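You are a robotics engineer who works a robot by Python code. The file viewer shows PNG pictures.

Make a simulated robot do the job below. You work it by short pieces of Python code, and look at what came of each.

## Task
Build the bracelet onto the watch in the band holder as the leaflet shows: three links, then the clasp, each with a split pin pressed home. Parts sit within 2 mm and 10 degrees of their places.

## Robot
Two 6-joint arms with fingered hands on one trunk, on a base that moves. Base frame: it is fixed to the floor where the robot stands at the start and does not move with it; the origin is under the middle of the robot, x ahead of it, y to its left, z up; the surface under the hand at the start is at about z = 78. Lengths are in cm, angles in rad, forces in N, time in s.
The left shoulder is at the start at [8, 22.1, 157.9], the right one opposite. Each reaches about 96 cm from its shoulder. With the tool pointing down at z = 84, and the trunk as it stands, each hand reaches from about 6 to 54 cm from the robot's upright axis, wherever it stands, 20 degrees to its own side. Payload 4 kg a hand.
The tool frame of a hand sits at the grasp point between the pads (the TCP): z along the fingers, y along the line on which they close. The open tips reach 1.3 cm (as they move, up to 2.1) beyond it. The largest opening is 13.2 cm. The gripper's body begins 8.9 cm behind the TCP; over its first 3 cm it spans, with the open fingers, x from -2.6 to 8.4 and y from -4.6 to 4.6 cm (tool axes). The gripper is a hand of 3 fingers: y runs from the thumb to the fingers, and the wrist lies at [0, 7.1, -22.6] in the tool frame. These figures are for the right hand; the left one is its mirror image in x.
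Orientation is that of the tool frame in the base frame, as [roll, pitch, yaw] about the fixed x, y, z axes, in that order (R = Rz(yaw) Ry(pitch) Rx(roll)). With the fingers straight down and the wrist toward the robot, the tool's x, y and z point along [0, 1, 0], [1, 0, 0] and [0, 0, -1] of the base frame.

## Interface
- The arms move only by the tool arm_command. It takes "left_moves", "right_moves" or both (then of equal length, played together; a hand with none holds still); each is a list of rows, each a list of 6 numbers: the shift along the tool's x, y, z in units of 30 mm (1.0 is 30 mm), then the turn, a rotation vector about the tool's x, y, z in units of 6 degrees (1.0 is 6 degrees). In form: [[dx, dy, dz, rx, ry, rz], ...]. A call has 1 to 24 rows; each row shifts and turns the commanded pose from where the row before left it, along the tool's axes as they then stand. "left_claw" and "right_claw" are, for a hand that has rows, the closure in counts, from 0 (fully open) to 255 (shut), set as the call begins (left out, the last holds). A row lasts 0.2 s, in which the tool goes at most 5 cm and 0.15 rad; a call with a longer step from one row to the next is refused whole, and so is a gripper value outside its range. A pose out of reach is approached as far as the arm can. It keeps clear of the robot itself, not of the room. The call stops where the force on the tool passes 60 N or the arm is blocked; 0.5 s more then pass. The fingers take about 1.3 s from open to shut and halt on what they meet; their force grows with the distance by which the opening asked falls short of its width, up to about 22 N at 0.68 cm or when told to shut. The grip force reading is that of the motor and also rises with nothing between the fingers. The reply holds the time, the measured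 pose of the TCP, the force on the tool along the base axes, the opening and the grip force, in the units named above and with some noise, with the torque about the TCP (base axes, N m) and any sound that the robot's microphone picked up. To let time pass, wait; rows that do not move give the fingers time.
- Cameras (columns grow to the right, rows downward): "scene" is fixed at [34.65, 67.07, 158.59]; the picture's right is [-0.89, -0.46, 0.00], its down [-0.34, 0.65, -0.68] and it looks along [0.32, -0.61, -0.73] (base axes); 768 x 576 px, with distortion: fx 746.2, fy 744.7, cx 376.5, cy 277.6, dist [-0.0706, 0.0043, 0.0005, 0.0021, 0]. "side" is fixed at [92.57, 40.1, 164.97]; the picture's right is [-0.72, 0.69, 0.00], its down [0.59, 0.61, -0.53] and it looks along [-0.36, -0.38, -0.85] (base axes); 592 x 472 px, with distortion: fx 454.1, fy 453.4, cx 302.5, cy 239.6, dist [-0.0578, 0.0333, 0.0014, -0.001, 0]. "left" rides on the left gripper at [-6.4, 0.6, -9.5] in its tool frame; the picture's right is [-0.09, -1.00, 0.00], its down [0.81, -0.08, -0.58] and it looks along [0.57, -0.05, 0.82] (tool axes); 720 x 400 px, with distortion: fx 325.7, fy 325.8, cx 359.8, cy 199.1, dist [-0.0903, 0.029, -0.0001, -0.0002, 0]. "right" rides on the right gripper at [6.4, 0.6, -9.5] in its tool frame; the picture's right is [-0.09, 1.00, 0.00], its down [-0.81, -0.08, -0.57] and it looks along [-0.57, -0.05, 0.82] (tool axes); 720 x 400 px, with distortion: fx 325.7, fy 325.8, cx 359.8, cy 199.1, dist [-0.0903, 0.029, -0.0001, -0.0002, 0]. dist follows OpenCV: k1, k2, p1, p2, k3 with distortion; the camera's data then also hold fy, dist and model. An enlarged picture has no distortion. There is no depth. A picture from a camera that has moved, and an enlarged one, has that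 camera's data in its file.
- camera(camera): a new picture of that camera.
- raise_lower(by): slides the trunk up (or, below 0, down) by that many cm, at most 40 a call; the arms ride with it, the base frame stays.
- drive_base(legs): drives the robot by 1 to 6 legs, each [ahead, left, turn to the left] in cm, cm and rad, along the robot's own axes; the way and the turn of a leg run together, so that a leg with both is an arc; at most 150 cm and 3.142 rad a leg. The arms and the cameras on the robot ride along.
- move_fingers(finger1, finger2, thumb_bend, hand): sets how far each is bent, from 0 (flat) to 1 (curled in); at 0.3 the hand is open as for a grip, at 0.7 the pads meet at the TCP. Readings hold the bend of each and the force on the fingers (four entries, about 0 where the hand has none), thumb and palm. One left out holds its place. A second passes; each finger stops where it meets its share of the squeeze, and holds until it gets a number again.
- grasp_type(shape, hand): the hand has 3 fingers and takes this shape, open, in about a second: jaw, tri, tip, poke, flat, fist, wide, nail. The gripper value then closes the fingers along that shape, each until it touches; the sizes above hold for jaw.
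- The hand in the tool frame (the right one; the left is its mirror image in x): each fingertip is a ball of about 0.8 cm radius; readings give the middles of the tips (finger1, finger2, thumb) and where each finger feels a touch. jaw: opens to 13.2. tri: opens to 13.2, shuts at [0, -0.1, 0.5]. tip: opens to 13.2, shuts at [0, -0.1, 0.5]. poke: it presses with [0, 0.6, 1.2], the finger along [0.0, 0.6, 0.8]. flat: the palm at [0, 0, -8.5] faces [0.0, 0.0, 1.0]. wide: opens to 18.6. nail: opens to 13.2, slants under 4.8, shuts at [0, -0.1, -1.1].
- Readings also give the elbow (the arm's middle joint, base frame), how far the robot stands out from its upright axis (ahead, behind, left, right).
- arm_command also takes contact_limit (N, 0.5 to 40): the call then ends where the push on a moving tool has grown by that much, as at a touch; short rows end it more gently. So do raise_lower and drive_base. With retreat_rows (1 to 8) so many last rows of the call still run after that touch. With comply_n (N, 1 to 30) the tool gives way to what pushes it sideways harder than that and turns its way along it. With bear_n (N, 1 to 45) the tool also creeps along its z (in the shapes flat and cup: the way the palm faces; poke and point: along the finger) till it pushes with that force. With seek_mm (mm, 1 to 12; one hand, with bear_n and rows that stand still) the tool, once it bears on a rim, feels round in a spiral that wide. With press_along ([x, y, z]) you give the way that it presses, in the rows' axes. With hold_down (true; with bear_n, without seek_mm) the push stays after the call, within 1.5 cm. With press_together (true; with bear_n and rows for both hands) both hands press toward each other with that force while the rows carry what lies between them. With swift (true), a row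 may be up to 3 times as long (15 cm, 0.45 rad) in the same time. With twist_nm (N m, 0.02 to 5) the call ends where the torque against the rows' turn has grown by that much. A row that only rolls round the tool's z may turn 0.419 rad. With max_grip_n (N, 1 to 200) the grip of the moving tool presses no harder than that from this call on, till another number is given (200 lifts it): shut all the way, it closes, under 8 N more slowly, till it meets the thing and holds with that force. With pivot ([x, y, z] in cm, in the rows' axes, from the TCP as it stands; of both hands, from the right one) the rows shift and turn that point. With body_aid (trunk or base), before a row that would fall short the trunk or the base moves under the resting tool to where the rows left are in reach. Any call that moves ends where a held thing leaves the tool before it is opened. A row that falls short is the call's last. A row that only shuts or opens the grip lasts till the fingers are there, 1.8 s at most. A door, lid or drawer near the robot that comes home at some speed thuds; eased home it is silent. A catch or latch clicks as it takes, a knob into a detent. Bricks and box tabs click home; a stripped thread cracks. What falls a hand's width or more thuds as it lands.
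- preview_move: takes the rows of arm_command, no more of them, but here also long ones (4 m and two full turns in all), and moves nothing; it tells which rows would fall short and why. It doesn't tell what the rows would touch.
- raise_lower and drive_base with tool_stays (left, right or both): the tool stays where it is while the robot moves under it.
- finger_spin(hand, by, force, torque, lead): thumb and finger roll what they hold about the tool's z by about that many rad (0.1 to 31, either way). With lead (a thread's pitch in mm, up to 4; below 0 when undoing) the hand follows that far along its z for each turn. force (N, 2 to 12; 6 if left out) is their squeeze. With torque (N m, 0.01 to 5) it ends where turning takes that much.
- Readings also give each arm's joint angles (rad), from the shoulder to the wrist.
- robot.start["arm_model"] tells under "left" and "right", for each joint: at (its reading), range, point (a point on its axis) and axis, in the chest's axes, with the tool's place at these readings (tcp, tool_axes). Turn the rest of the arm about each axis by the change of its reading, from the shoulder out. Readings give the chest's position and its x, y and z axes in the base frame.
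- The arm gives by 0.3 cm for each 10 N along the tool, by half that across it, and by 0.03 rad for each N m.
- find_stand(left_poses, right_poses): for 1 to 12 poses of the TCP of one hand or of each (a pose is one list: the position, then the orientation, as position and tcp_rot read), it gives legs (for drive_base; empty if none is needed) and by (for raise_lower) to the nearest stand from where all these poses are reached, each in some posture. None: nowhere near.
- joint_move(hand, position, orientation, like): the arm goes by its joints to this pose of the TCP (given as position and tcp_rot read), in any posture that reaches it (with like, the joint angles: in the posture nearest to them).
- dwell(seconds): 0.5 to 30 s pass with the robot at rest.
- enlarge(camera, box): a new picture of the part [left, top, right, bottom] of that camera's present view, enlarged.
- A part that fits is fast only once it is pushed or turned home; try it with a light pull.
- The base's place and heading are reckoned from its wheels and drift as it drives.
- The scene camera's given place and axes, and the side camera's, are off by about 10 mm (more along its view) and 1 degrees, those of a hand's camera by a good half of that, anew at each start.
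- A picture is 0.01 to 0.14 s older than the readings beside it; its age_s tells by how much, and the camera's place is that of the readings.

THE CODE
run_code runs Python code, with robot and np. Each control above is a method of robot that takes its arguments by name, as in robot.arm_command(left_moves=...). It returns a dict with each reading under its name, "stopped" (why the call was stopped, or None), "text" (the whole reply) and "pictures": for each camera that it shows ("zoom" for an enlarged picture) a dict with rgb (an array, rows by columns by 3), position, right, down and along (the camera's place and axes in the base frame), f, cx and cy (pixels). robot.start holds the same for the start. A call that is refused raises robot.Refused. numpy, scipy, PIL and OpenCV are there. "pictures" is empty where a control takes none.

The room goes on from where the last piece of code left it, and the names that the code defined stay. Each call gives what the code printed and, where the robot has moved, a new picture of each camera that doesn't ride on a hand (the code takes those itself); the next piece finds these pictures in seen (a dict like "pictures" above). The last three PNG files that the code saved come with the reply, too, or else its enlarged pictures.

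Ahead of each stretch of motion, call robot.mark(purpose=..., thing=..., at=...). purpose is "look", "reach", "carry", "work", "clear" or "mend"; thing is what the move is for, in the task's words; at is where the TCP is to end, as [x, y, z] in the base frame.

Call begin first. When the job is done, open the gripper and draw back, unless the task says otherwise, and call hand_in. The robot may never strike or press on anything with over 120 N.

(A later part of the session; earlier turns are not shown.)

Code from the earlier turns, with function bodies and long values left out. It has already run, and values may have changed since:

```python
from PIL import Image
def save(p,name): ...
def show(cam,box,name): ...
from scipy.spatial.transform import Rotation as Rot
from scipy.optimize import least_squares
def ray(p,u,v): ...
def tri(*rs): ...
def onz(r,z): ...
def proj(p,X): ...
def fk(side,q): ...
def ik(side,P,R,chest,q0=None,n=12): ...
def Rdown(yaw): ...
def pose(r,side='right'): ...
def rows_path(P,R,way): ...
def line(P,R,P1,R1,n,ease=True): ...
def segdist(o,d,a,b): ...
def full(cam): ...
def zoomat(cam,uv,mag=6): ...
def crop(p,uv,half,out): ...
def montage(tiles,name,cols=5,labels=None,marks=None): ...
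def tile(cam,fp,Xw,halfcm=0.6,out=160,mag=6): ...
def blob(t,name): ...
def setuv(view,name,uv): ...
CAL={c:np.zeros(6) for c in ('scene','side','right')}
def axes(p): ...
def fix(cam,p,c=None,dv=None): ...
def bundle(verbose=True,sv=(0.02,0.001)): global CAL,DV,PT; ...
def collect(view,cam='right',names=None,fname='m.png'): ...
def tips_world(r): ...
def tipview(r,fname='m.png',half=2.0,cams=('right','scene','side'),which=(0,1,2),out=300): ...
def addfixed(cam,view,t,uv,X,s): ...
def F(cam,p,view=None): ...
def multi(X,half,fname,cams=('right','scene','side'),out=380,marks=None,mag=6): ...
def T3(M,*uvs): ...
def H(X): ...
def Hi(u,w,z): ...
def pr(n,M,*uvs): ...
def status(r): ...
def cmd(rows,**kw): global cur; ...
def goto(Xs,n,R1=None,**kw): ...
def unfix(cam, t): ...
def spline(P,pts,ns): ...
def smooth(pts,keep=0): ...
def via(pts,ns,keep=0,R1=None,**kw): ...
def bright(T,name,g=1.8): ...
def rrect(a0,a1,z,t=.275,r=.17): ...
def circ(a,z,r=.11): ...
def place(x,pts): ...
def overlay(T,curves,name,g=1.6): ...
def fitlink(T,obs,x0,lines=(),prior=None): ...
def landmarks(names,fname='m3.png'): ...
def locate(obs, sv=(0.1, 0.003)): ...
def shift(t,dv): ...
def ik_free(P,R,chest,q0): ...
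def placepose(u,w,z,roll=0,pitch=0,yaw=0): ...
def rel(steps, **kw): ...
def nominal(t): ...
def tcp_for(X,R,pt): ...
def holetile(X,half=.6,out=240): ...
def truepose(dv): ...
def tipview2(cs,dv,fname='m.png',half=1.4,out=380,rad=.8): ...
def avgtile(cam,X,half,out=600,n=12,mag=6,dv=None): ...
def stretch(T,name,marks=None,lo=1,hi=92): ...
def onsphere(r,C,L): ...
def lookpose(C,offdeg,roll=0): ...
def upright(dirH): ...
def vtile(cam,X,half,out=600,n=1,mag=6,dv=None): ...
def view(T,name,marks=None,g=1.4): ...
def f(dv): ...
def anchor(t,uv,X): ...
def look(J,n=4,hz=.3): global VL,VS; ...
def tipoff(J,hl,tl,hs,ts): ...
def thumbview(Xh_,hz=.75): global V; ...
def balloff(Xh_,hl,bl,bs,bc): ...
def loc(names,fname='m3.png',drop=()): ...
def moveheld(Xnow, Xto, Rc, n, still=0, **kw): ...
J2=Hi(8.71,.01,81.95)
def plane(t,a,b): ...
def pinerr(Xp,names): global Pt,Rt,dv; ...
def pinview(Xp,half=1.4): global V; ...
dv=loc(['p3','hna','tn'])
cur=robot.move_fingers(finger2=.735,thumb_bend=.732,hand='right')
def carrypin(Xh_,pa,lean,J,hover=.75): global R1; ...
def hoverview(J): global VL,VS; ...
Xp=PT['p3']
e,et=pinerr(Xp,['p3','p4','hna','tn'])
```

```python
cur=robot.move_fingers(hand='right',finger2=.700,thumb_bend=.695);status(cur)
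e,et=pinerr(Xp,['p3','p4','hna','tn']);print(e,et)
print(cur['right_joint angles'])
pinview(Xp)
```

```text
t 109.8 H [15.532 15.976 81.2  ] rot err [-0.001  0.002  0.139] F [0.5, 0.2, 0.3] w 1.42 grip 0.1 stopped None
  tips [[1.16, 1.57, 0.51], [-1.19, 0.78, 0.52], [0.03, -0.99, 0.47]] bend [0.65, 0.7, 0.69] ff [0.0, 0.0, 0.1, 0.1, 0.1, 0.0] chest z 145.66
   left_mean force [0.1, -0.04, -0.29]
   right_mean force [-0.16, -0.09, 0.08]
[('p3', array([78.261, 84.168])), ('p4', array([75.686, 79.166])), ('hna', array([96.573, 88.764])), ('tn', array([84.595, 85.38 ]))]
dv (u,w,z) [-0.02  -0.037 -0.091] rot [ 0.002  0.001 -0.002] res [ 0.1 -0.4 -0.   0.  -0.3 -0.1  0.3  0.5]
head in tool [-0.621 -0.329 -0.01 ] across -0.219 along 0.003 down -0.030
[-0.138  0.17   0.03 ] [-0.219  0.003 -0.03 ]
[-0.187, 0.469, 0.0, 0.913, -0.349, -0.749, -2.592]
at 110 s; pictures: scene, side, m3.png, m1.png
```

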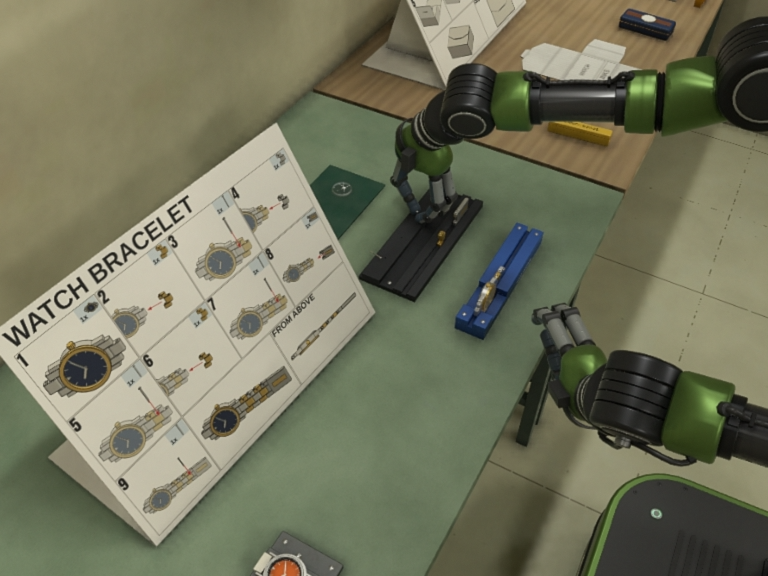

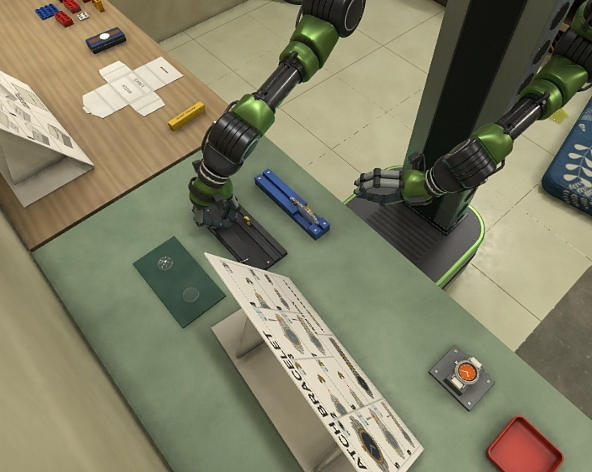

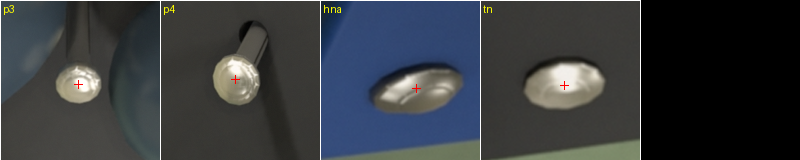

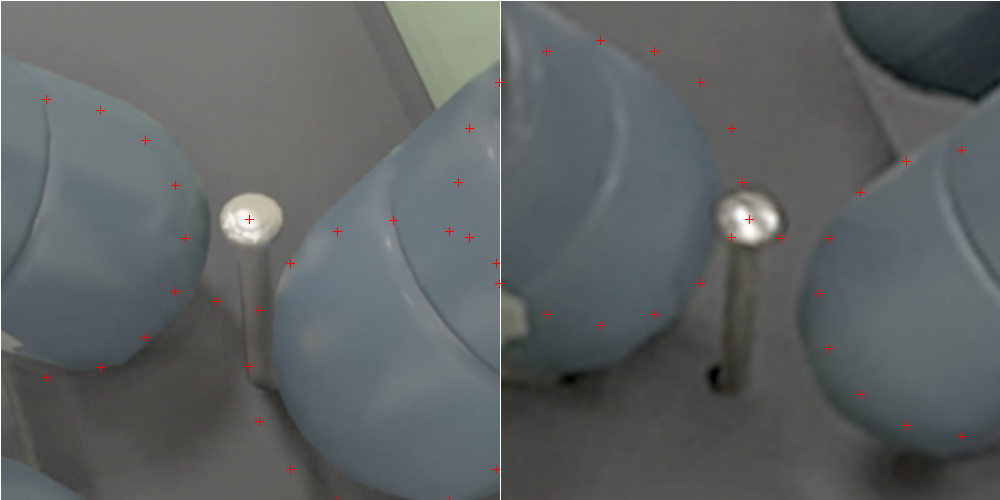

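```python
rel([(-.03,.0,.0),(-.02,.0,.0)])
e,et=pinerr(Xp,['p3','p4','hna','tn']);print(e,et)
print(cur['right_joint angles'])
pinview(Xp)
```

```text
t 110.3 H [15.532 15.976 81.2  ] rot err [-0.001  0.002  0.139] F [0.2, -0.5, 0.5] w 1.5 grip 0.0 stopped None
  tips [[1.16, 1.57, 0.51], [-1.19, 0.78, 0.52], [-0.01, -1.11, 0.43]] bend [0.65, 0.7, 0.68] ff [0.1, 0.0, 0.0, 0.0, 0.1, 0.0] chest z 145.66
[('p3', array([78.663, 83.64 ])), ('p4', array([76.22 , 78.806])), ('hna', array([96.552, 88.194])), ('tn', array([84.969, 84.655]))]
dv (u,w,z) [-0.02  -0.034 -0.087] rot [ 0.002  0.001 -0.002] res [ 0.1 -0.4 -0.   0.  -0.3 -0.1  0.2  0.5]
head in tool [-0.62  -0.326 -0.005] across -0.216 along 0.005 down -0.025
[-0.137  0.167  0.025] [-0.216  0.005 -0.025]
[-0.187, 0.469, 0.0, 0.913, -0.349, -0.749, -2.592]
at 110 s; pictures: scene, side, m3.png, m1.png
```

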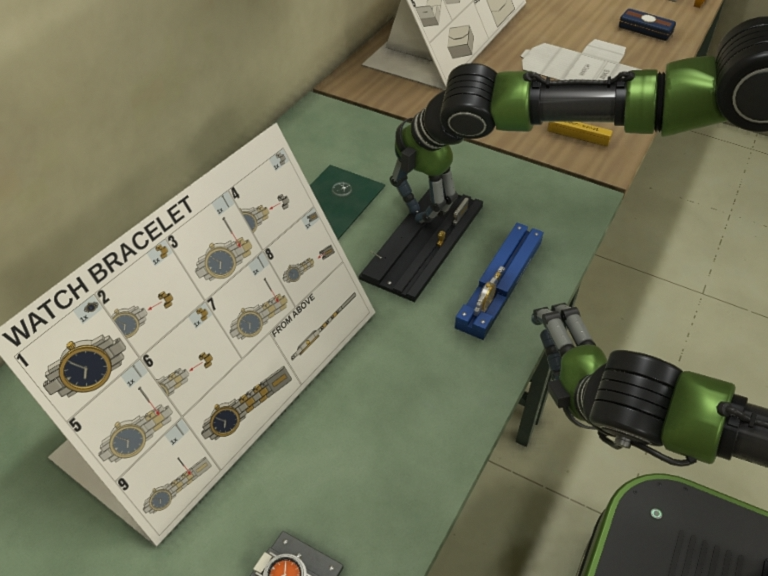

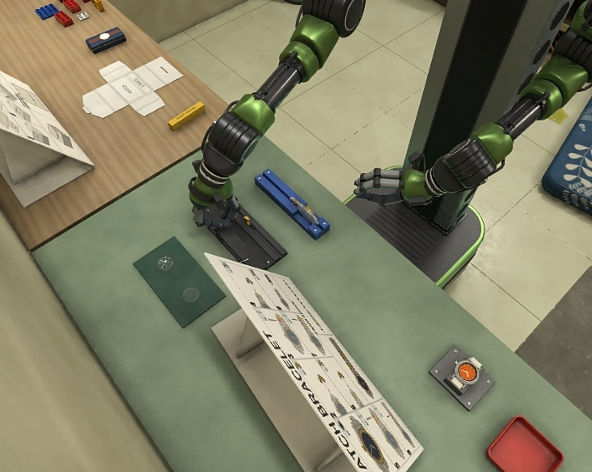

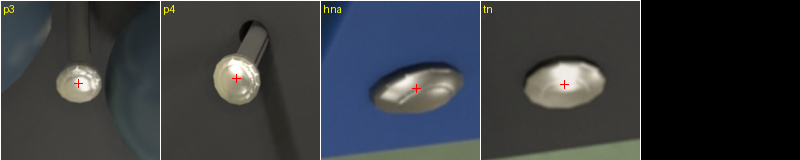

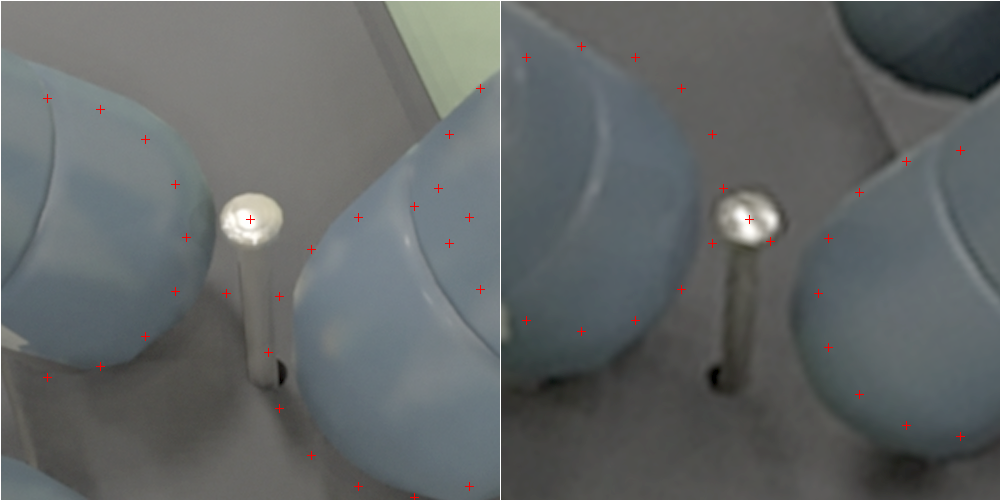

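```python
rel([(-.04,.02,.0),(-.03,.02,.0)])
e,et=pinerr(Xp,['p3','p4','hna','tn']);print(e,et)
print(cur['right_joint angles'])
pinview(Xp)
```

```text
t 110.8 H [15.327 16.097 81.14 ] rot err [-0.001  0.002  0.139] F [-0.3, -0.2, 0.2] w 1.5 grip 0.1 stopped None
  tips [[1.16, 1.57, 0.51], [-1.19, 0.78, 0.52], [-0.01, -1.11, 0.43]] bend [0.65, 0.7, 0.68] ff [0.0, 0.0, 0.0, 0.1, 0.0, 0.0] chest z 145.66
[('p3', array([83.516, 98.08 ])), ('p4', array([79.881, 87.519])), ('hna', array([108.266, 105.915])), ('tn', array([ 91.031, 103.717]))]
dv (u,w,z) [ 0.026  0.006 -0.198] rot [ 0.001  0.    -0.001] res [-0.  -0.9 -0.1  0.4 -0.3 -0.   0.4  0.4]
head in tool [-0.447 -0.202 -0.183] across -0.006 along -0.025 down -0.203
[0.016 0.02  0.203] [-0.006 -0.025 -0.203]
[-0.188, 0.473, 0.0, 0.909, -0.351, -0.749, -2.59]
at 111 s; pictures: scene, side, m3.png, m1.png
```

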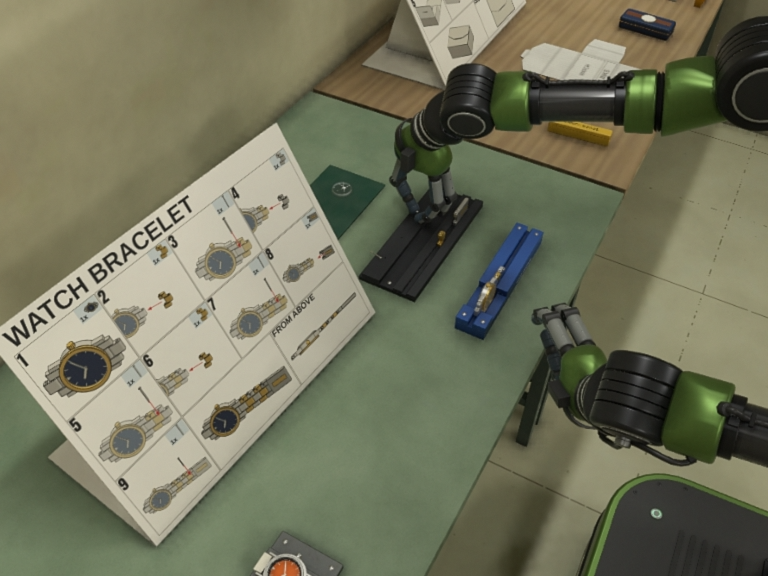

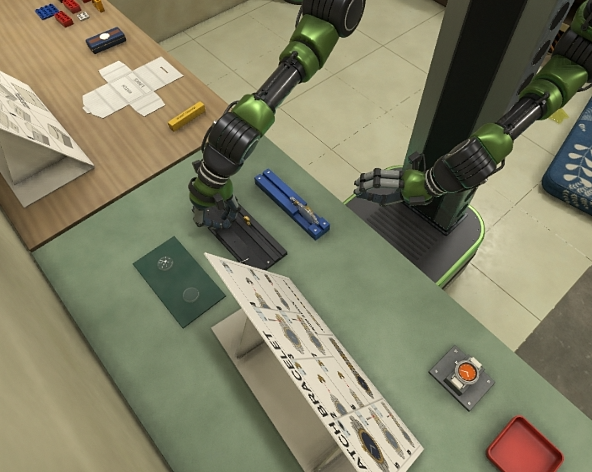

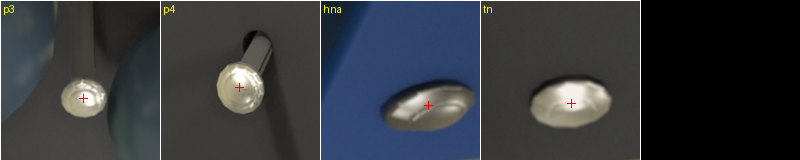

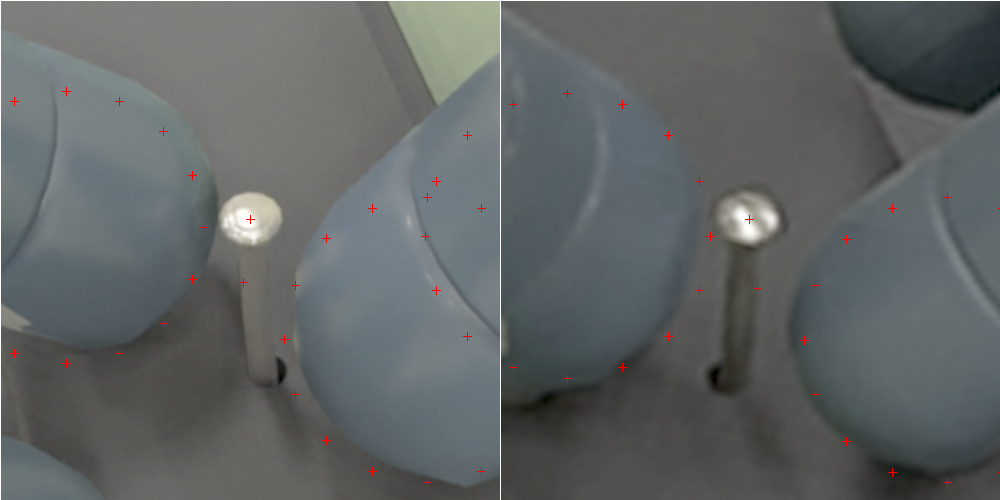

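```python
P,R=pose(cur)
for i in range(3):
    r=robot.camera(camera='right');p=r['pictures']['right']
    print([k for k in r.keys()][:40] if i==0 else '', {k:v for k,v in p.items() if k in('age_s',)})
    print(R.T@(np.array(p['position'])-P),(R.T@axes(p)).T.round(4).tolist(), r.get('right_position'),r.get('right_fingertips'))
print(CAL['right'])
```

```text
['stopped', 'text', 'taken', 'pictures'] {'age_s': 0.045}
[ 6.281  0.646 -9.717] [[-0.0931, 0.9957, -0.0012], [-0.8146, -0.0769, -0.5749], [-0.5725, -0.0526, 0.8182]] None None
 {'age_s': 0.045}
[ 6.281  0.646 -9.717] [[-0.0931, 0.9957, -0.0012], [-0.8146, -0.0769, -0.5749], [-0.5725, -0.0526, 0.8182]] None None
 {'age_s': 0.045}
[ 6.281  0.646 -9.717] [[-0.0931, 0.9957, -0.0012], [-0.8146, -0.0769, -0.5749], [-0.5725, -0.0526, 0.8182]] None None
[ 0.339  0.195 -0.045 -0.004  0.001  0.011]
at 111 s; pictures: none, as the robot has not moved
```

```python
s=robot.start
for side in('right','left'):
    P,R=pose(s,side);p=s['pictures'].get(side)
    if p is not None: print('start',side,R.T@(np.array(p['position'])-P),(R.T@axes(p)).T.round(4).tolist())
P,R=pose(cur,'left');p=full('left');print('left now',R.T@(np.array(p['position'])-P))
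def fkb(r,side='right'):
    t,R,_=fk(side,r[side+'_joint angles']);A=np.array(r['chest axes']).T
    return np.array(r['chest position'])+A@t,A@R
P,R=pose(cur);print('reading',H(P),'fk',H(fkb(cur)[0]))
p=full('right');print('cam-derived',H(np.array(p['position'])-R@np.array([6.4,.6,-9.5])),p['position'])
print(robot.camera(camera='right')['text'])
print(robot.camera(camera='right')['taken'])
```

```text
start right [ 6.56   0.48  -9.551] [[-0.0916, 0.9958, -0.0004], [-0.8151, -0.0752, -0.5744], [-0.5721, -0.0523, 0.8186]]
start left [-6.239  0.566 -9.593] [[-0.0916, -0.9958, 0.0022], [0.8153, -0.0762, -0.574], [0.5718, -0.0508, 0.8188]]
left now [-6.244  0.742 -9.422]
reading [15.327 16.097 81.14 ] fk [15.384 15.974 81.452]
cam-derived [15.202 16.069 81.357] [ 65.68 -19.46  90.87]
taken
at 111 s; pictures: none, as the robot has not moved
```

```python
CAMOFF=np.array([6.4,.6,-9.5])
def truepose(dv):
    P,R=pose(cur);p=full('right');Rd=Rot.from_rotvec(dv[3:]).as_matrix();cam=fix('right',p)['position']
    Pc=np.array(p['position'])-R@CAMOFF
    return cam+dv[:3]+Rd@(Pc-cam),Rd@R
Pt,Rt=truepose(dv);print(H(Pt),Rt.T@(Xp-Pt))
def ballmarks(T,Cs,r=.8):
    return [[proj(t,C) for C in Cs]+[proj(t,C+r*(np.cos(a)*t['right']+np.sin(a)*t['down'])) for C in Cs for a in np.arange(0,6.28,.2618)] for t in T]
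Cs=[Pt+Rt@np.array(t) for t in cur['right_fingertips']]
V=[vtile('right',Xp-[0,0,.5],2.2,out=700,mag=3,dv=dv),vtile('side',Xp-[0,0,.5],2.2,out=700,n=5)]
montage(bright(V,'',1.7),'m1.png',2,None,ballmarks(V,Cs))
V2=[vtile('left',Xp-[0,0,.5],2.6,out=700,n=3),vtile('scene',Xp-[0,0,.5],2.6,out=700,n=4)]
montage(bright(V2,'',1.7),'m2.png',2,None,[m+[proj(t,Xp)] for m,t in zip(ballmarks(V2,Cs),V2)])
print([[np.round(proj(t,C)) for C in Cs] for t in V+V2])
```

```text
[15.227 16.094 81.163] [-0.328 -0.248  0.034]
[[array([ 86., 607.]), array([170., 263.]), array([496., 362.])], [array([565., 100.]), array([544., 423.]), array([204., 330.])], [array([629., 385.]), array([286., 389.]), array([351., 309.])], [array([664., 326.]), array([402., 465.]), array([277., 273.])]]
at 111 s; pictures: m1.png, m2.png
```

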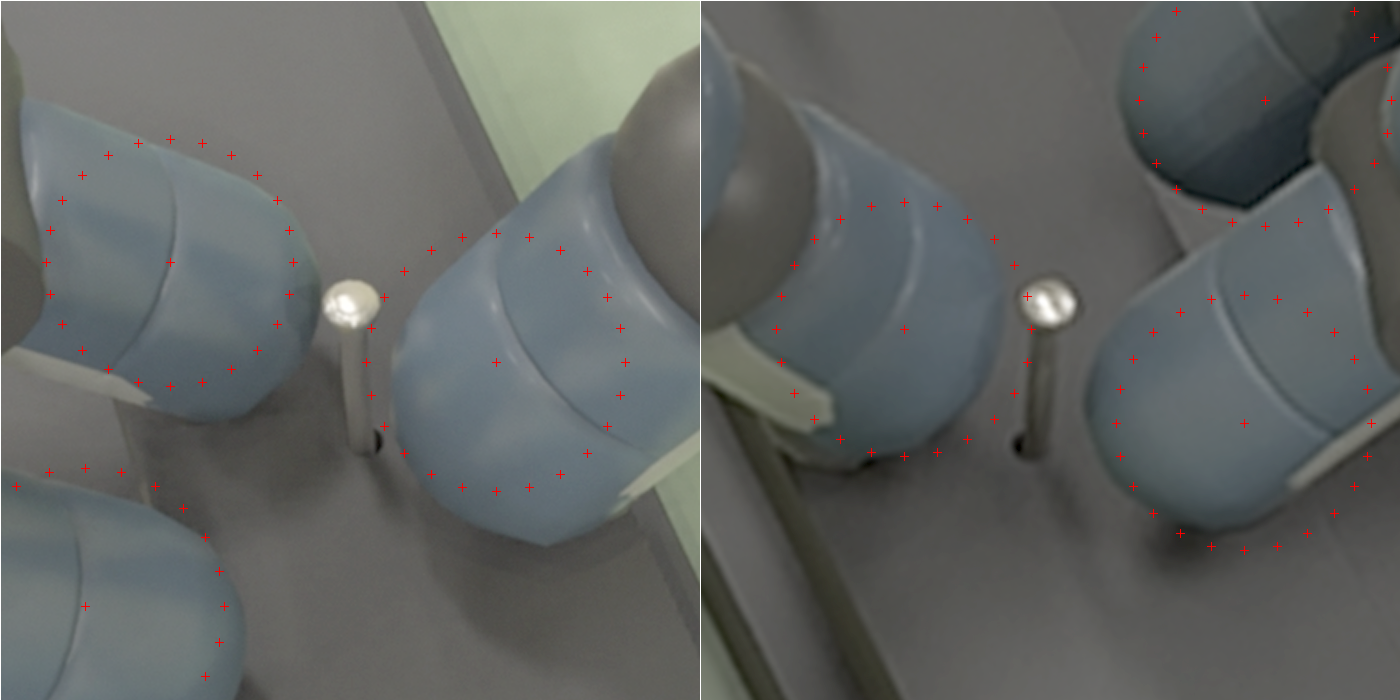

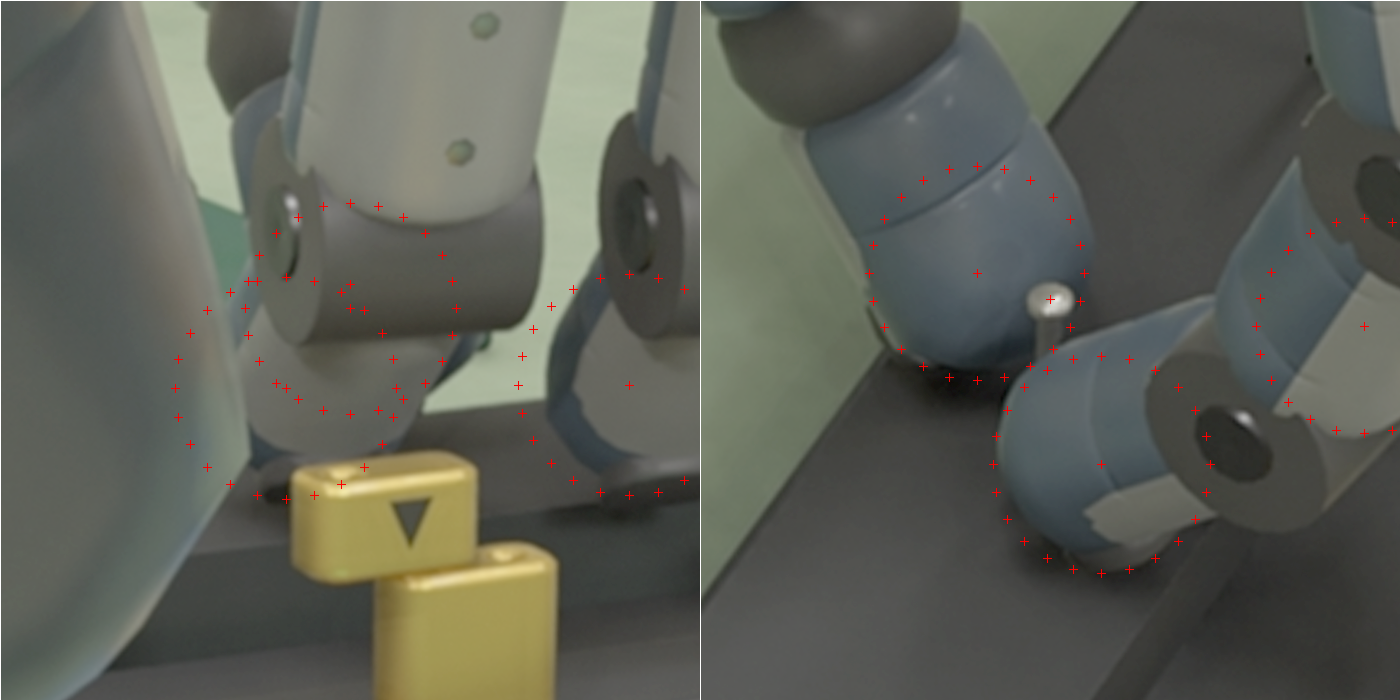

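```python
Vs=[anchor(V[0],(350,303),Xp),anchor(V[1],(349,301),Xp),anchor(V2[1],(350,300),Xp)]
print([proj(t,Xp) for t in (V[0],V[1],V2[1])])
obs=[(0,1,[(290,208),(311,248),(321,288),(319,320),(306,355),(275,394),(235,419),(190,421)]),
(0,2,[(420,290),(400,335),(391,378),(396,430),(412,472),(447,512),(495,535),(545,545)]),
(0,0,[(208,543),(232,580),(245,625),(243,672)]),
(1,2,[(265,215),(292,255),(304,305),(302,345),(285,392),(250,430),(205,455)]),
(1,1,[(432,303),(400,345),(386,390),(388,440),(408,485),(445,517),(490,530),(530,527)]),
(1,0,[(432,35),(418,75),(420,120),(440,165),(475,190)]),
(2,2,[(392,230),(275,370),(225,363),(190,335)]),
(2,1,[(330,360),(305,400),(300,450),(312,495),(345,530)])]
tips=np.array(cur['right_fingertips'])
def resid(x,per=False):
    r=[]
    for i,k,uvs in obs:
        d=x[1+3*k:4+3*k] if per else x[1:4]
        C=Pt+Rt@(tips[k]+d)
        for uv in uvs:
            o,dd=ray(Vs[i],*uv);r.append(np.linalg.norm(np.cross(C-o,dd))-x[0])
    return np.array(r)
s=least_squares(resid,[.8,0,0,0]);print(s.x.round(3),s.fun.round(2))
s2=least_squares(lambda x:np.r_[resid(x,True),(x[1:]-np.tile(s.x[1:],3))*.1],np.r_[s.x[0],np.tile(s.x[1:],3)]);print(s2.x[0],s2.x[1:].reshape(3,3).round(3),s2.fun.round(2))
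B=tips+s2.x[1:].reshape(3,3);print('balls',B,'mid',(B[1]+B[2])/2,'head',Rt.T@(Xp-Pt))
```

```text
[array([350.   , 304.969]), array([350.   , 304.542]), array([350.   , 299.544])]
[ 0.826  0.228 -0.099  0.107] [ 0.03  0.01  0.01  0.01  0.01  0.01  0.01 -0.02  0.08  0.   -0.03 -0.04 -0.02  0.01  0.03  0.09 -0.01 -0.03 -0.04 -0.04 -0.02 -0.03 -0.04 -0.02
  0.02  0.05  0.1   0.01  0.    0.01  0.02  0.03  0.02 -0.01 -0.05 -0.08 -0.05 -0.03  0.   -0.02  0.02 -0.02  0.04  0.05  0.07  0.03 -0.03 -0.06
 -0.1 ]
0.8571713163049972 [[ 0.187 -0.027  0.12 ]
 [ 0.244 -0.075  0.037]
 [ 0.223 -0.148  0.118]] [-0.   -0.01  0.    0.01  0.    0.    0.01 -0.03  0.08  0.01 -0.01 -0.03 -0.01  0.01  0.02  0.06 -0.    0.    0.01  0.01 -0.   -0.01 -0.02 -0.01
  0.01  0.03  0.06 -0.06 -0.04 -0.01  0.03  0.05  0.05  0.02 -0.02 -0.03  0.    0.01  0.02 -0.03  0.03 -0.05 -0.01 -0.01  0.02 -0.   -0.04 -0.04
 -0.07 -0.    0.01  0.    0.    0.   -0.01 -0.   -0.    0.  ]
balls [[ 1.347  1.543  0.63 ]
 [-0.946  0.705  0.557]
 [ 0.213 -1.258  0.548]] mid [-0.367 -0.277  0.552] head [-0.328 -0.248  0.034]
at 111 s; pictures: none, as the robot has not moved
```

```python
DB=np.array([.23,-.10,.10])
def balls(r=None):
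    r=cur if r is None else r
    return np.array(r['right_fingertips'])+DB
def pinview(Xp,half=1.4,n=2):
    global V
    V=[vtile('right',Xp-[0,0,.3],half,out=500,mag=4,dv=dv),vtile('side',Xp-[0,0,.3],half,out=500,n=n)]
    Pt,Rt=truepose(dv);tp=[Pt+Rt@b for b in balls()[1:]]
    montage(bright(V,'',1.7),'m1.png',2,None,[m+[proj(t,Xp),proj(t,(tp[0]+tp[1])/2)] for m,t in zip(ballmarks(V,tp,.82),V)])
cur=robot.move_fingers(hand='right',finger2=.727,thumb_bend=.724);status(cur)
dv=loc(['p4','hna','tn'])
pinview(Xp)
```

```text
t 112.0 H [15.336 16.118 81.14 ] rot err [-0.001  0.002  0.139] F [0.6, 0.0, 0.7] w 0.97 grip 2.6 stopped None
  tips [[1.16, 1.57, 0.51], [-1.18, 0.47, 0.21], [-0.04, -0.5, 0.26]] bend [0.65, 0.72, 0.71] ff [0.0, 2.4, 0.0, 0.1, 3.3, 0.0] chest z 145.66
   left_mean force [0.25, 0.24, 0.08]
   right_mean force [0.07, 0.0, 0.05]
   right_touch [None, [-0.68, 0.09, 0.2], [-0.51, -0.06, 0.29]]
[('p4', array([79.541, 87.888])), ('hna', array([107.538, 106.483])), ('tn', array([ 90.341, 104.525]))]
dv (u,w,z) [ 0.004 -0.01  -0.14 ] rot [ 0.002 -0.002 -0.001] res [ 0.  -0.1 -0.3 -0.   0.3  0. ]
at 112 s; pictures: scene, side, m3.png, m1.png
```

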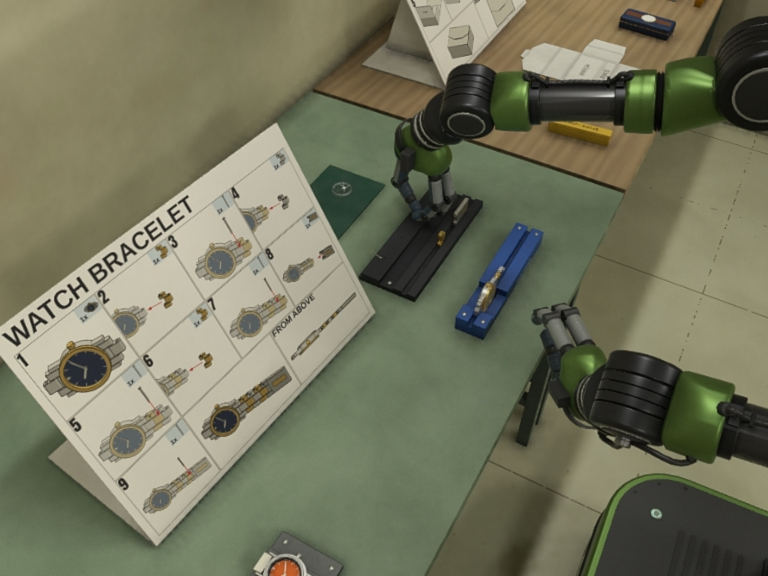

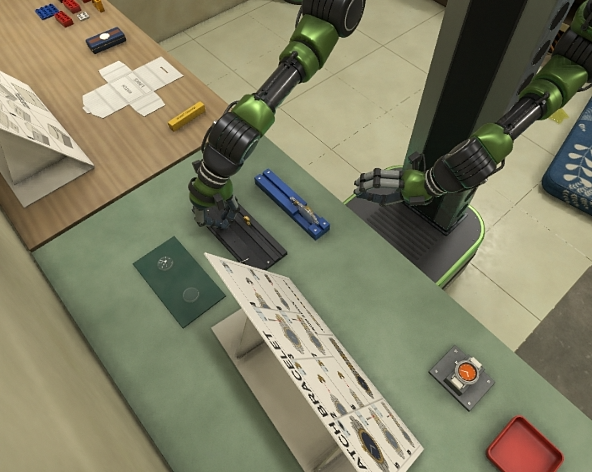

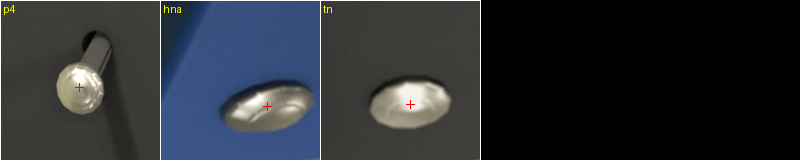

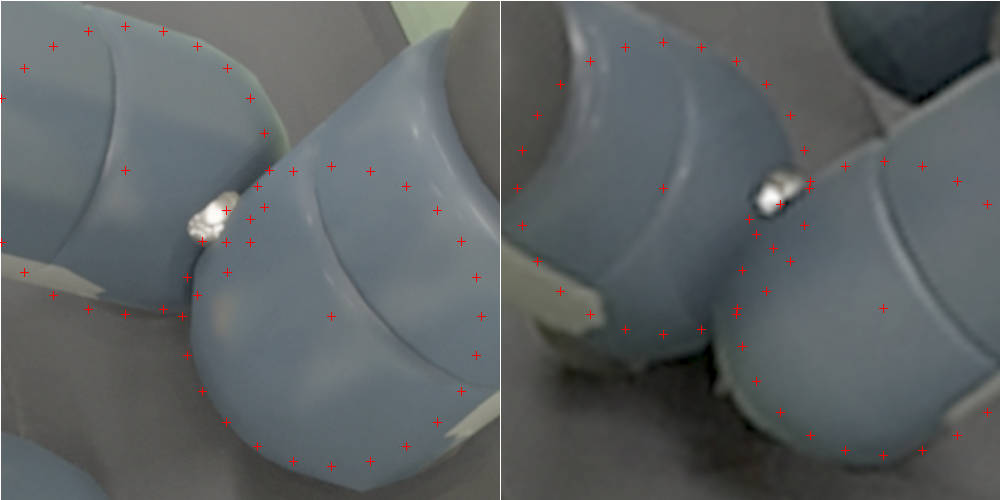

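```python
def pinoff(r=None):
    r=cur if r is None else r
    t=np.array(r['right_fingertips']);tc=r.get('right_touch')
    if not tc or tc[1] is None or tc[2] is None: print('NO TOUCH',tc);return None
    a=t[1]-t[2];a/=np.linalg.norm(a);g=np.cross(a,[0,0,1.]);g/=np.linalg.norm(g)
    d=(np.array(tc[1])+tc[2])/2-(t[1]+t[2])/2;print('pin offset across %.3f, dz %.3f'%(d@g,d[2]));return d@g
pinoff()
Xh,e=tri(ray(V[0],219,216),ray(V[1],277,190));print('head',H(Xh),e)
Pt,Rt=truepose(dv);tc=cur['right_touch'];Xm=Pt+Rt@((np.array(tc[1])+tc[2])/2+DB);print('touch mid',H(Xm),'head in tool',Rt.T@(Xh-Pt))
PINNAME='split pin for the second link'
robot.mark(purpose='carry',thing=PINNAME,at=[float(v) for v in J2+[0,0,1.9]])
rel([(0,0,.08),(0,0,.14),(0,0,.14)]);pinoff()
dv=loc(['p4','hna','tn'])
pinview(Xh+[0,0,.36])
```

```text
pin offset across 0.033, dz 0.010
head [14.962 16.206 81.282] [np.float64(0.004744473026233375), np.float64(0.004744473026211488)]
touch mid [14.883 16.239 80.859] head in tool [-0.28  -0.065 -0.078]
t 113.0 H [15.305 16.126 81.43 ] rot err [-0.001  0.002  0.141] F [-0.6, 0.0, 1.1] w 0.95 grip 2.2 stopped None
  tips [[1.16, 1.57, 0.51], [-1.18, 0.47, 0.21], [-0.04, -0.5, 0.26]] bend [0.65, 0.72, 0.71] ff [0.0, 2.1, 0.0, 0.0, 2.7, 0.0] chest z 145.66
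   right_touch [None, [-0.58, 0.28, 0.19], [-0.41, 0.0, 0.47]]
pin offset across 0.193, dz 0.095
[('p4', array([88.64 , 81.251])), ('hna', array([93.341, 79.137])), ('tn', array([91.121, 80.184]))]
dv (u,w,z) [ 0.018  0.054 -0.   ] rot [ 0.    -0.    -0.001] res [-0.1 -0.1 -0.2  0.1  0.3 -0. ]
at 113 s; pictures: scene, side, m3.png, m1.png
```

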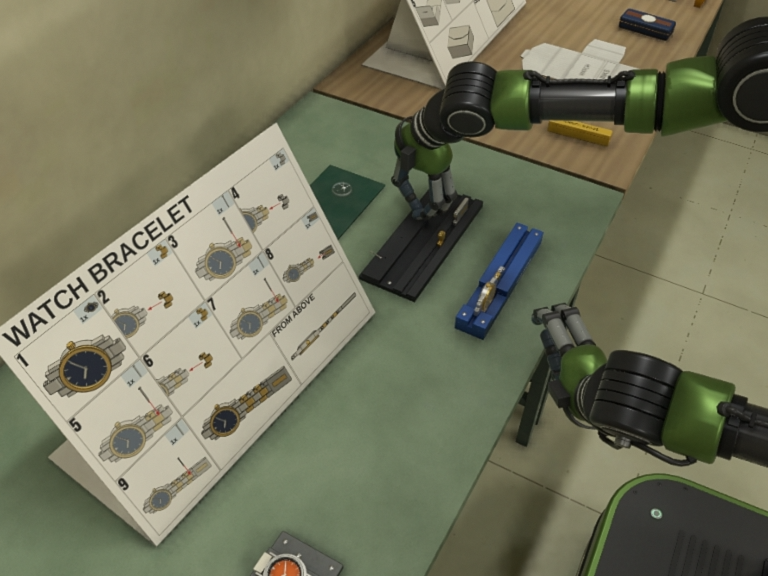

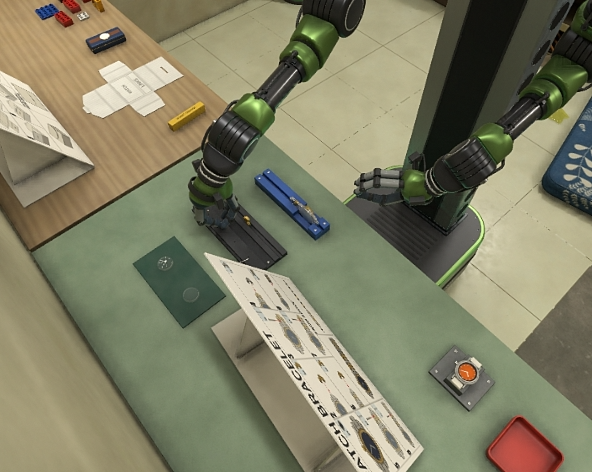

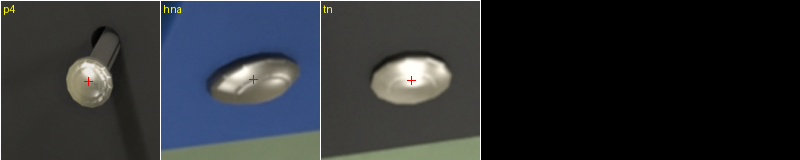

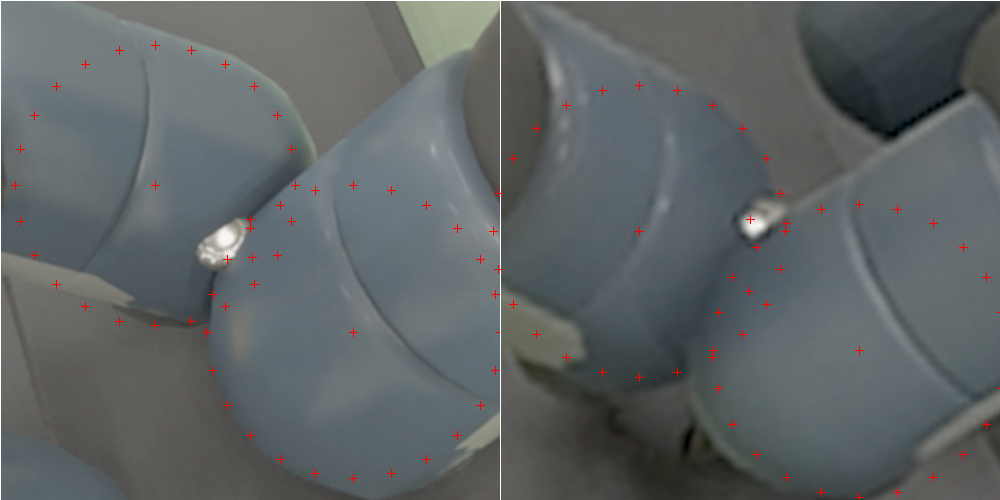

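```python
Xc=Hi(14.95,16.35,80.5)
V2=[vtile('right',Xc,1.8,out=600,mag=4,dv=dv),vtile('side',Xc,1.8,out=600,n=6),vtile('scene',Xc,1.8,out=600,n=4)]
view(V2,'m1.png',[Hi(15,16.5,79.52)],1.9)
print(cur['text'])
```

```text
clock: 113.0
left_position: [41.31, 5.06, 86.57]
left_tcp_rot: [1.859, 0.079, 0.691]
left_ft_force: [-0.6, 0.0, 0.0]
left_wrist_torque: [-0.01, -0.02, 0.0]
left_width: 1.19
left_grip_force: 0.1
left_shape: jaw
left_bend: [0.67, 0.67, 0.67]
left_finger forces: [0.1, 0.0, 0.0, 0.0, 0.1, 0.0]
left_fingertips: [[-1.18, 1.47, 0.43], [1.15, 1.41, 0.37], [0.01, -1.53, 0.41]]
left_joint angles: [-0.059, -0.407, 0.0, 1.792, 0.534, -1.075, -0.983]
left_elbow: [-3.4, 22.97, 109.94]
right_position: [67.48, -13.4, 81.43]
right_tcp_rot: [3.141, -0.002, -1.756]
right_ft_force: [-0.6, 0.0, 1.1]
right_wrist_torque: [0.0, -0.05, -0.07]
right_width: 0.95
right_grip_force: 2.2
right_shape: fingers
right_bend: [0.65, 0.72, 0.71]
right_finger forces: [0.0, 2.1, 0.0, 0.0, 2.7, 0.0]
right_fingertips: [[1.16, 1.57, 0.51], [-1.18, 0.47, 0.21], [-0.04, -0.5, 0.26]]
right_touch: [-, [-0.58, 0.28, 0.19], [-0.41, 0.0, 0.47]]
right_joint angles: [-0.188, 0.468, 0.0, 0.923, -0.347, -0.759, -2.594]
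right_elbow: [28.0, -18.49, 114.18]
right joints allow a turn about the tool's z of: [1.047, -0.175]
trunk travel left (down, up): [-71.0, 13.0]
robot x, y, heading: [-0.02, 0.41, -0.001]
stands out: [72.9, 29.0, 29.7, 30.4]
chest position: [0.41, -0.07, 145.66]
chest axes: [[1.0, 0.0, -0.0019], [0.0, 1.0, -0.0002], [0.0019, 0.0002, 1.0]]
at 113 s; pictures: m1.png
```

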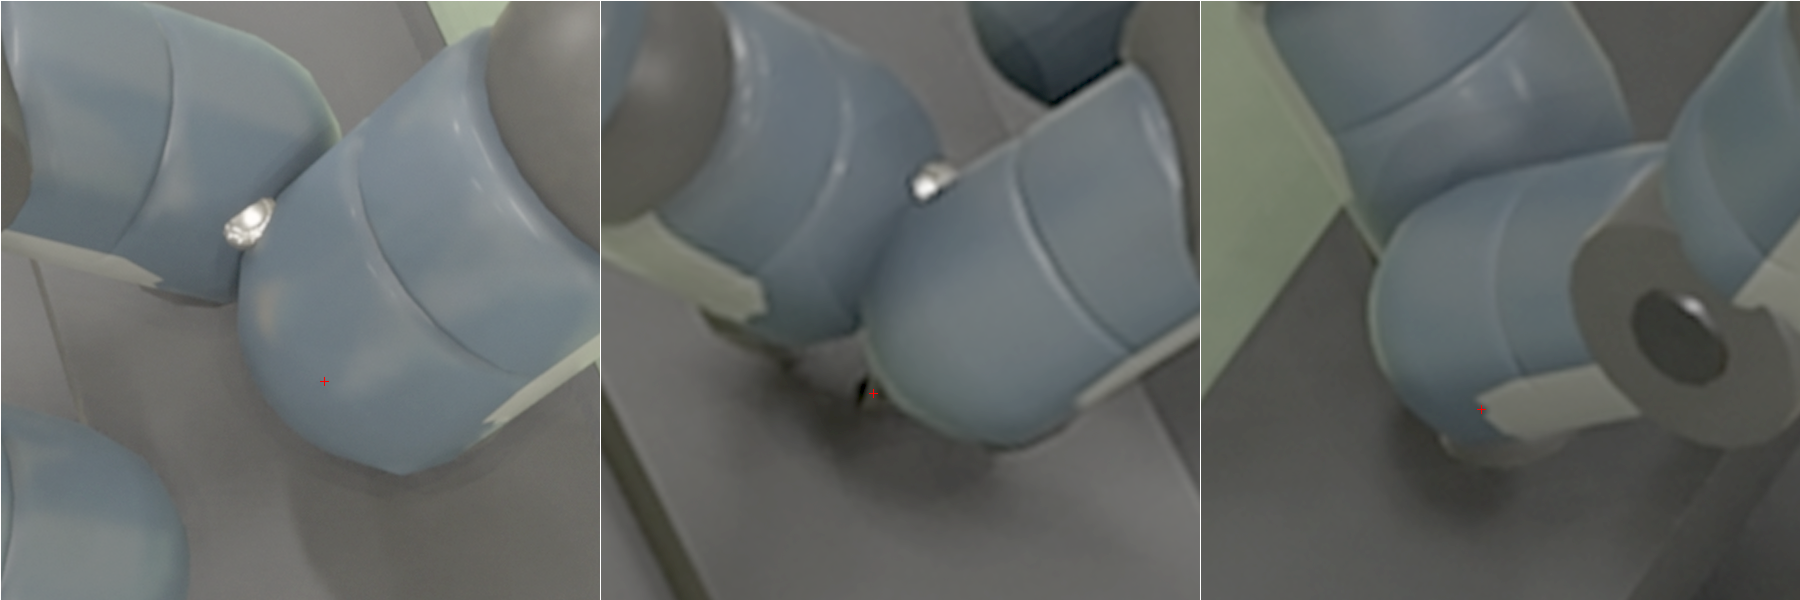

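```python
uvh=proj(fix('right',full('right')),Hi(15,16.2,81.6))
def headtile():
    z=robot.enlarge(camera='right',box=[int(uvh[0])-36,int(uvh[1])-20,int(uvh[0])+36,int(uvh[1])+20])['pictures']['zoom']
    im=np.asarray(z['rgb']).astype(float);g=im.mean(2);m=(g>170)&(im[...,0]>im[...,2]-10)
    ys,xs=np.nonzero(m);print('head px',xs.mean().round(1),ys.mean().round(1),len(xs),'px/cm',round(z['f']/11.3,1),im.shape);return z
z0=headtile()
cur=robot.dwell(seconds=.5);status(cur);pinoff()
z1=headtile()
Image.fromarray(np.vstack([z0['rgb'],z1['rgb']]).astype(np.uint8)).save('m1.png')
```

```text
head px 430.7 183.2 1245 px/cm 286.2 (399, 720, 3)
t 113.5 H [15.295 16.136 81.43 ] rot err [-0.001  0.002  0.139] F [0.1, -0.3, 0.7] w 0.84 grip 0.1 stopped None
  tips [[1.16, 1.57, 0.51], [-1.17, 0.26, 0.2], [-0.05, -0.4, 0.14]] bend [0.65, 0.73, 0.72] ff [0.0, 0.7, 0.0, 0.0, 0.9, 0.0] chest z 145.66
   left_mean force [0.03, -0.11, 0.15]
   right_mean force [0.56, -0.57, 0.07]
   right_touch [None, [-0.36, 0.59, -0.02], [-0.32, 0.28, 0.51]]
pin offset across 0.572, dz 0.075
head px 512.1 122.1 1106 px/cm 286.2 (399, 720, 3)
at 113 s; pictures: scene, side, m1.png
```

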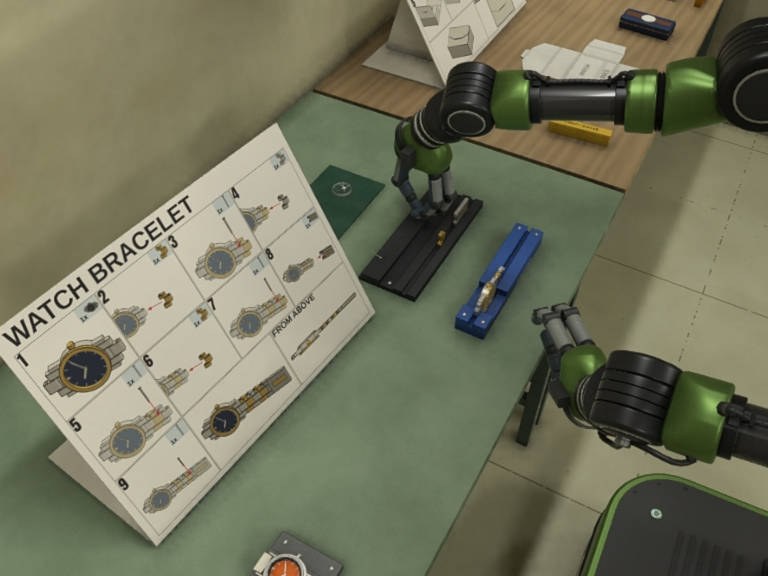

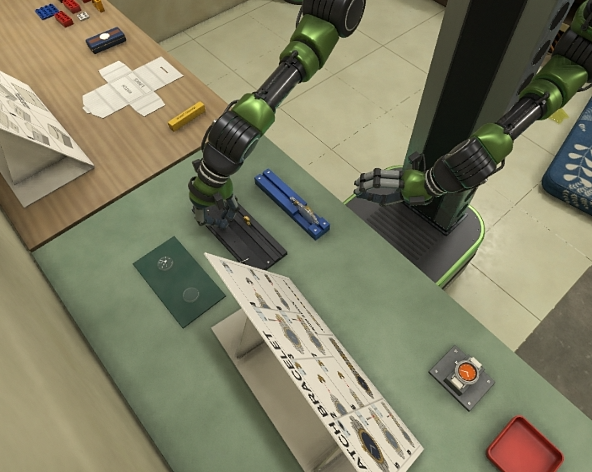

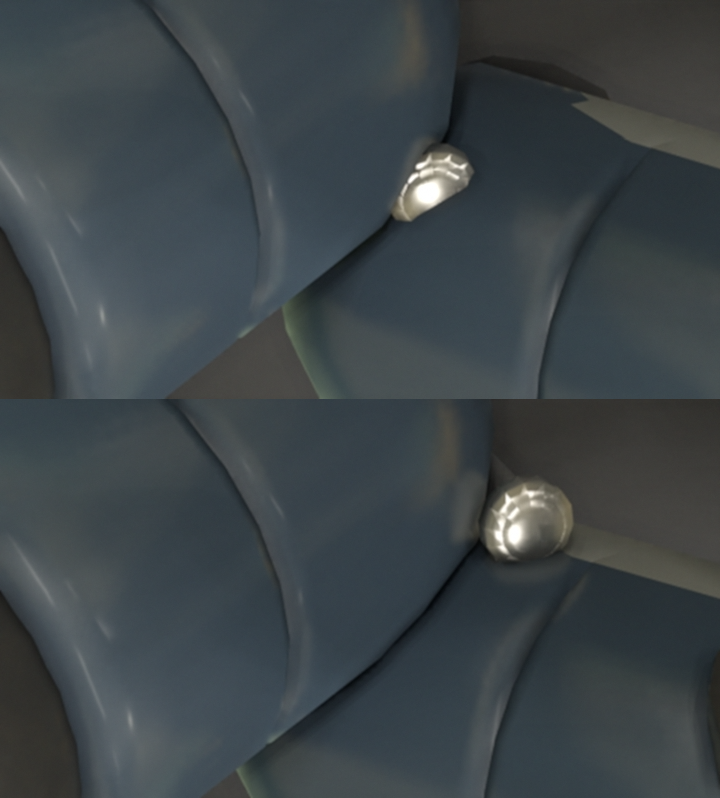

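```python
dv=loc(['p4','hna','tn'])
Xc=Hi(15.1,16.2,80.5)
V2=[vtile('right',Xc,1.8,out=600,mag=4,dv=dv),vtile('side',Xc,1.8,out=600,n=6),vtile('scene',Xc,1.8,out=600,n=4)]
view(V2,'m1.png',[Hi(15,16.5,79.52)],1.9)
print([full(c)['age_s'] for c in('right','side','scene','left')])
```

```text
[('p4', array([88.195, 80.291])), ('hna', array([93.169, 78.386])), ('tn', array([90.508, 79.507]))]
dv (u,w,z) [0.011 0.053 0.001] rot [ 0.    -0.    -0.001] res [-0.2 -0.1 -0.3  0.2  0.4 -0. ]
[0.05, 0.084, 0.085, 0.027]
at 113 s; pictures: m3.png, m1.png
```

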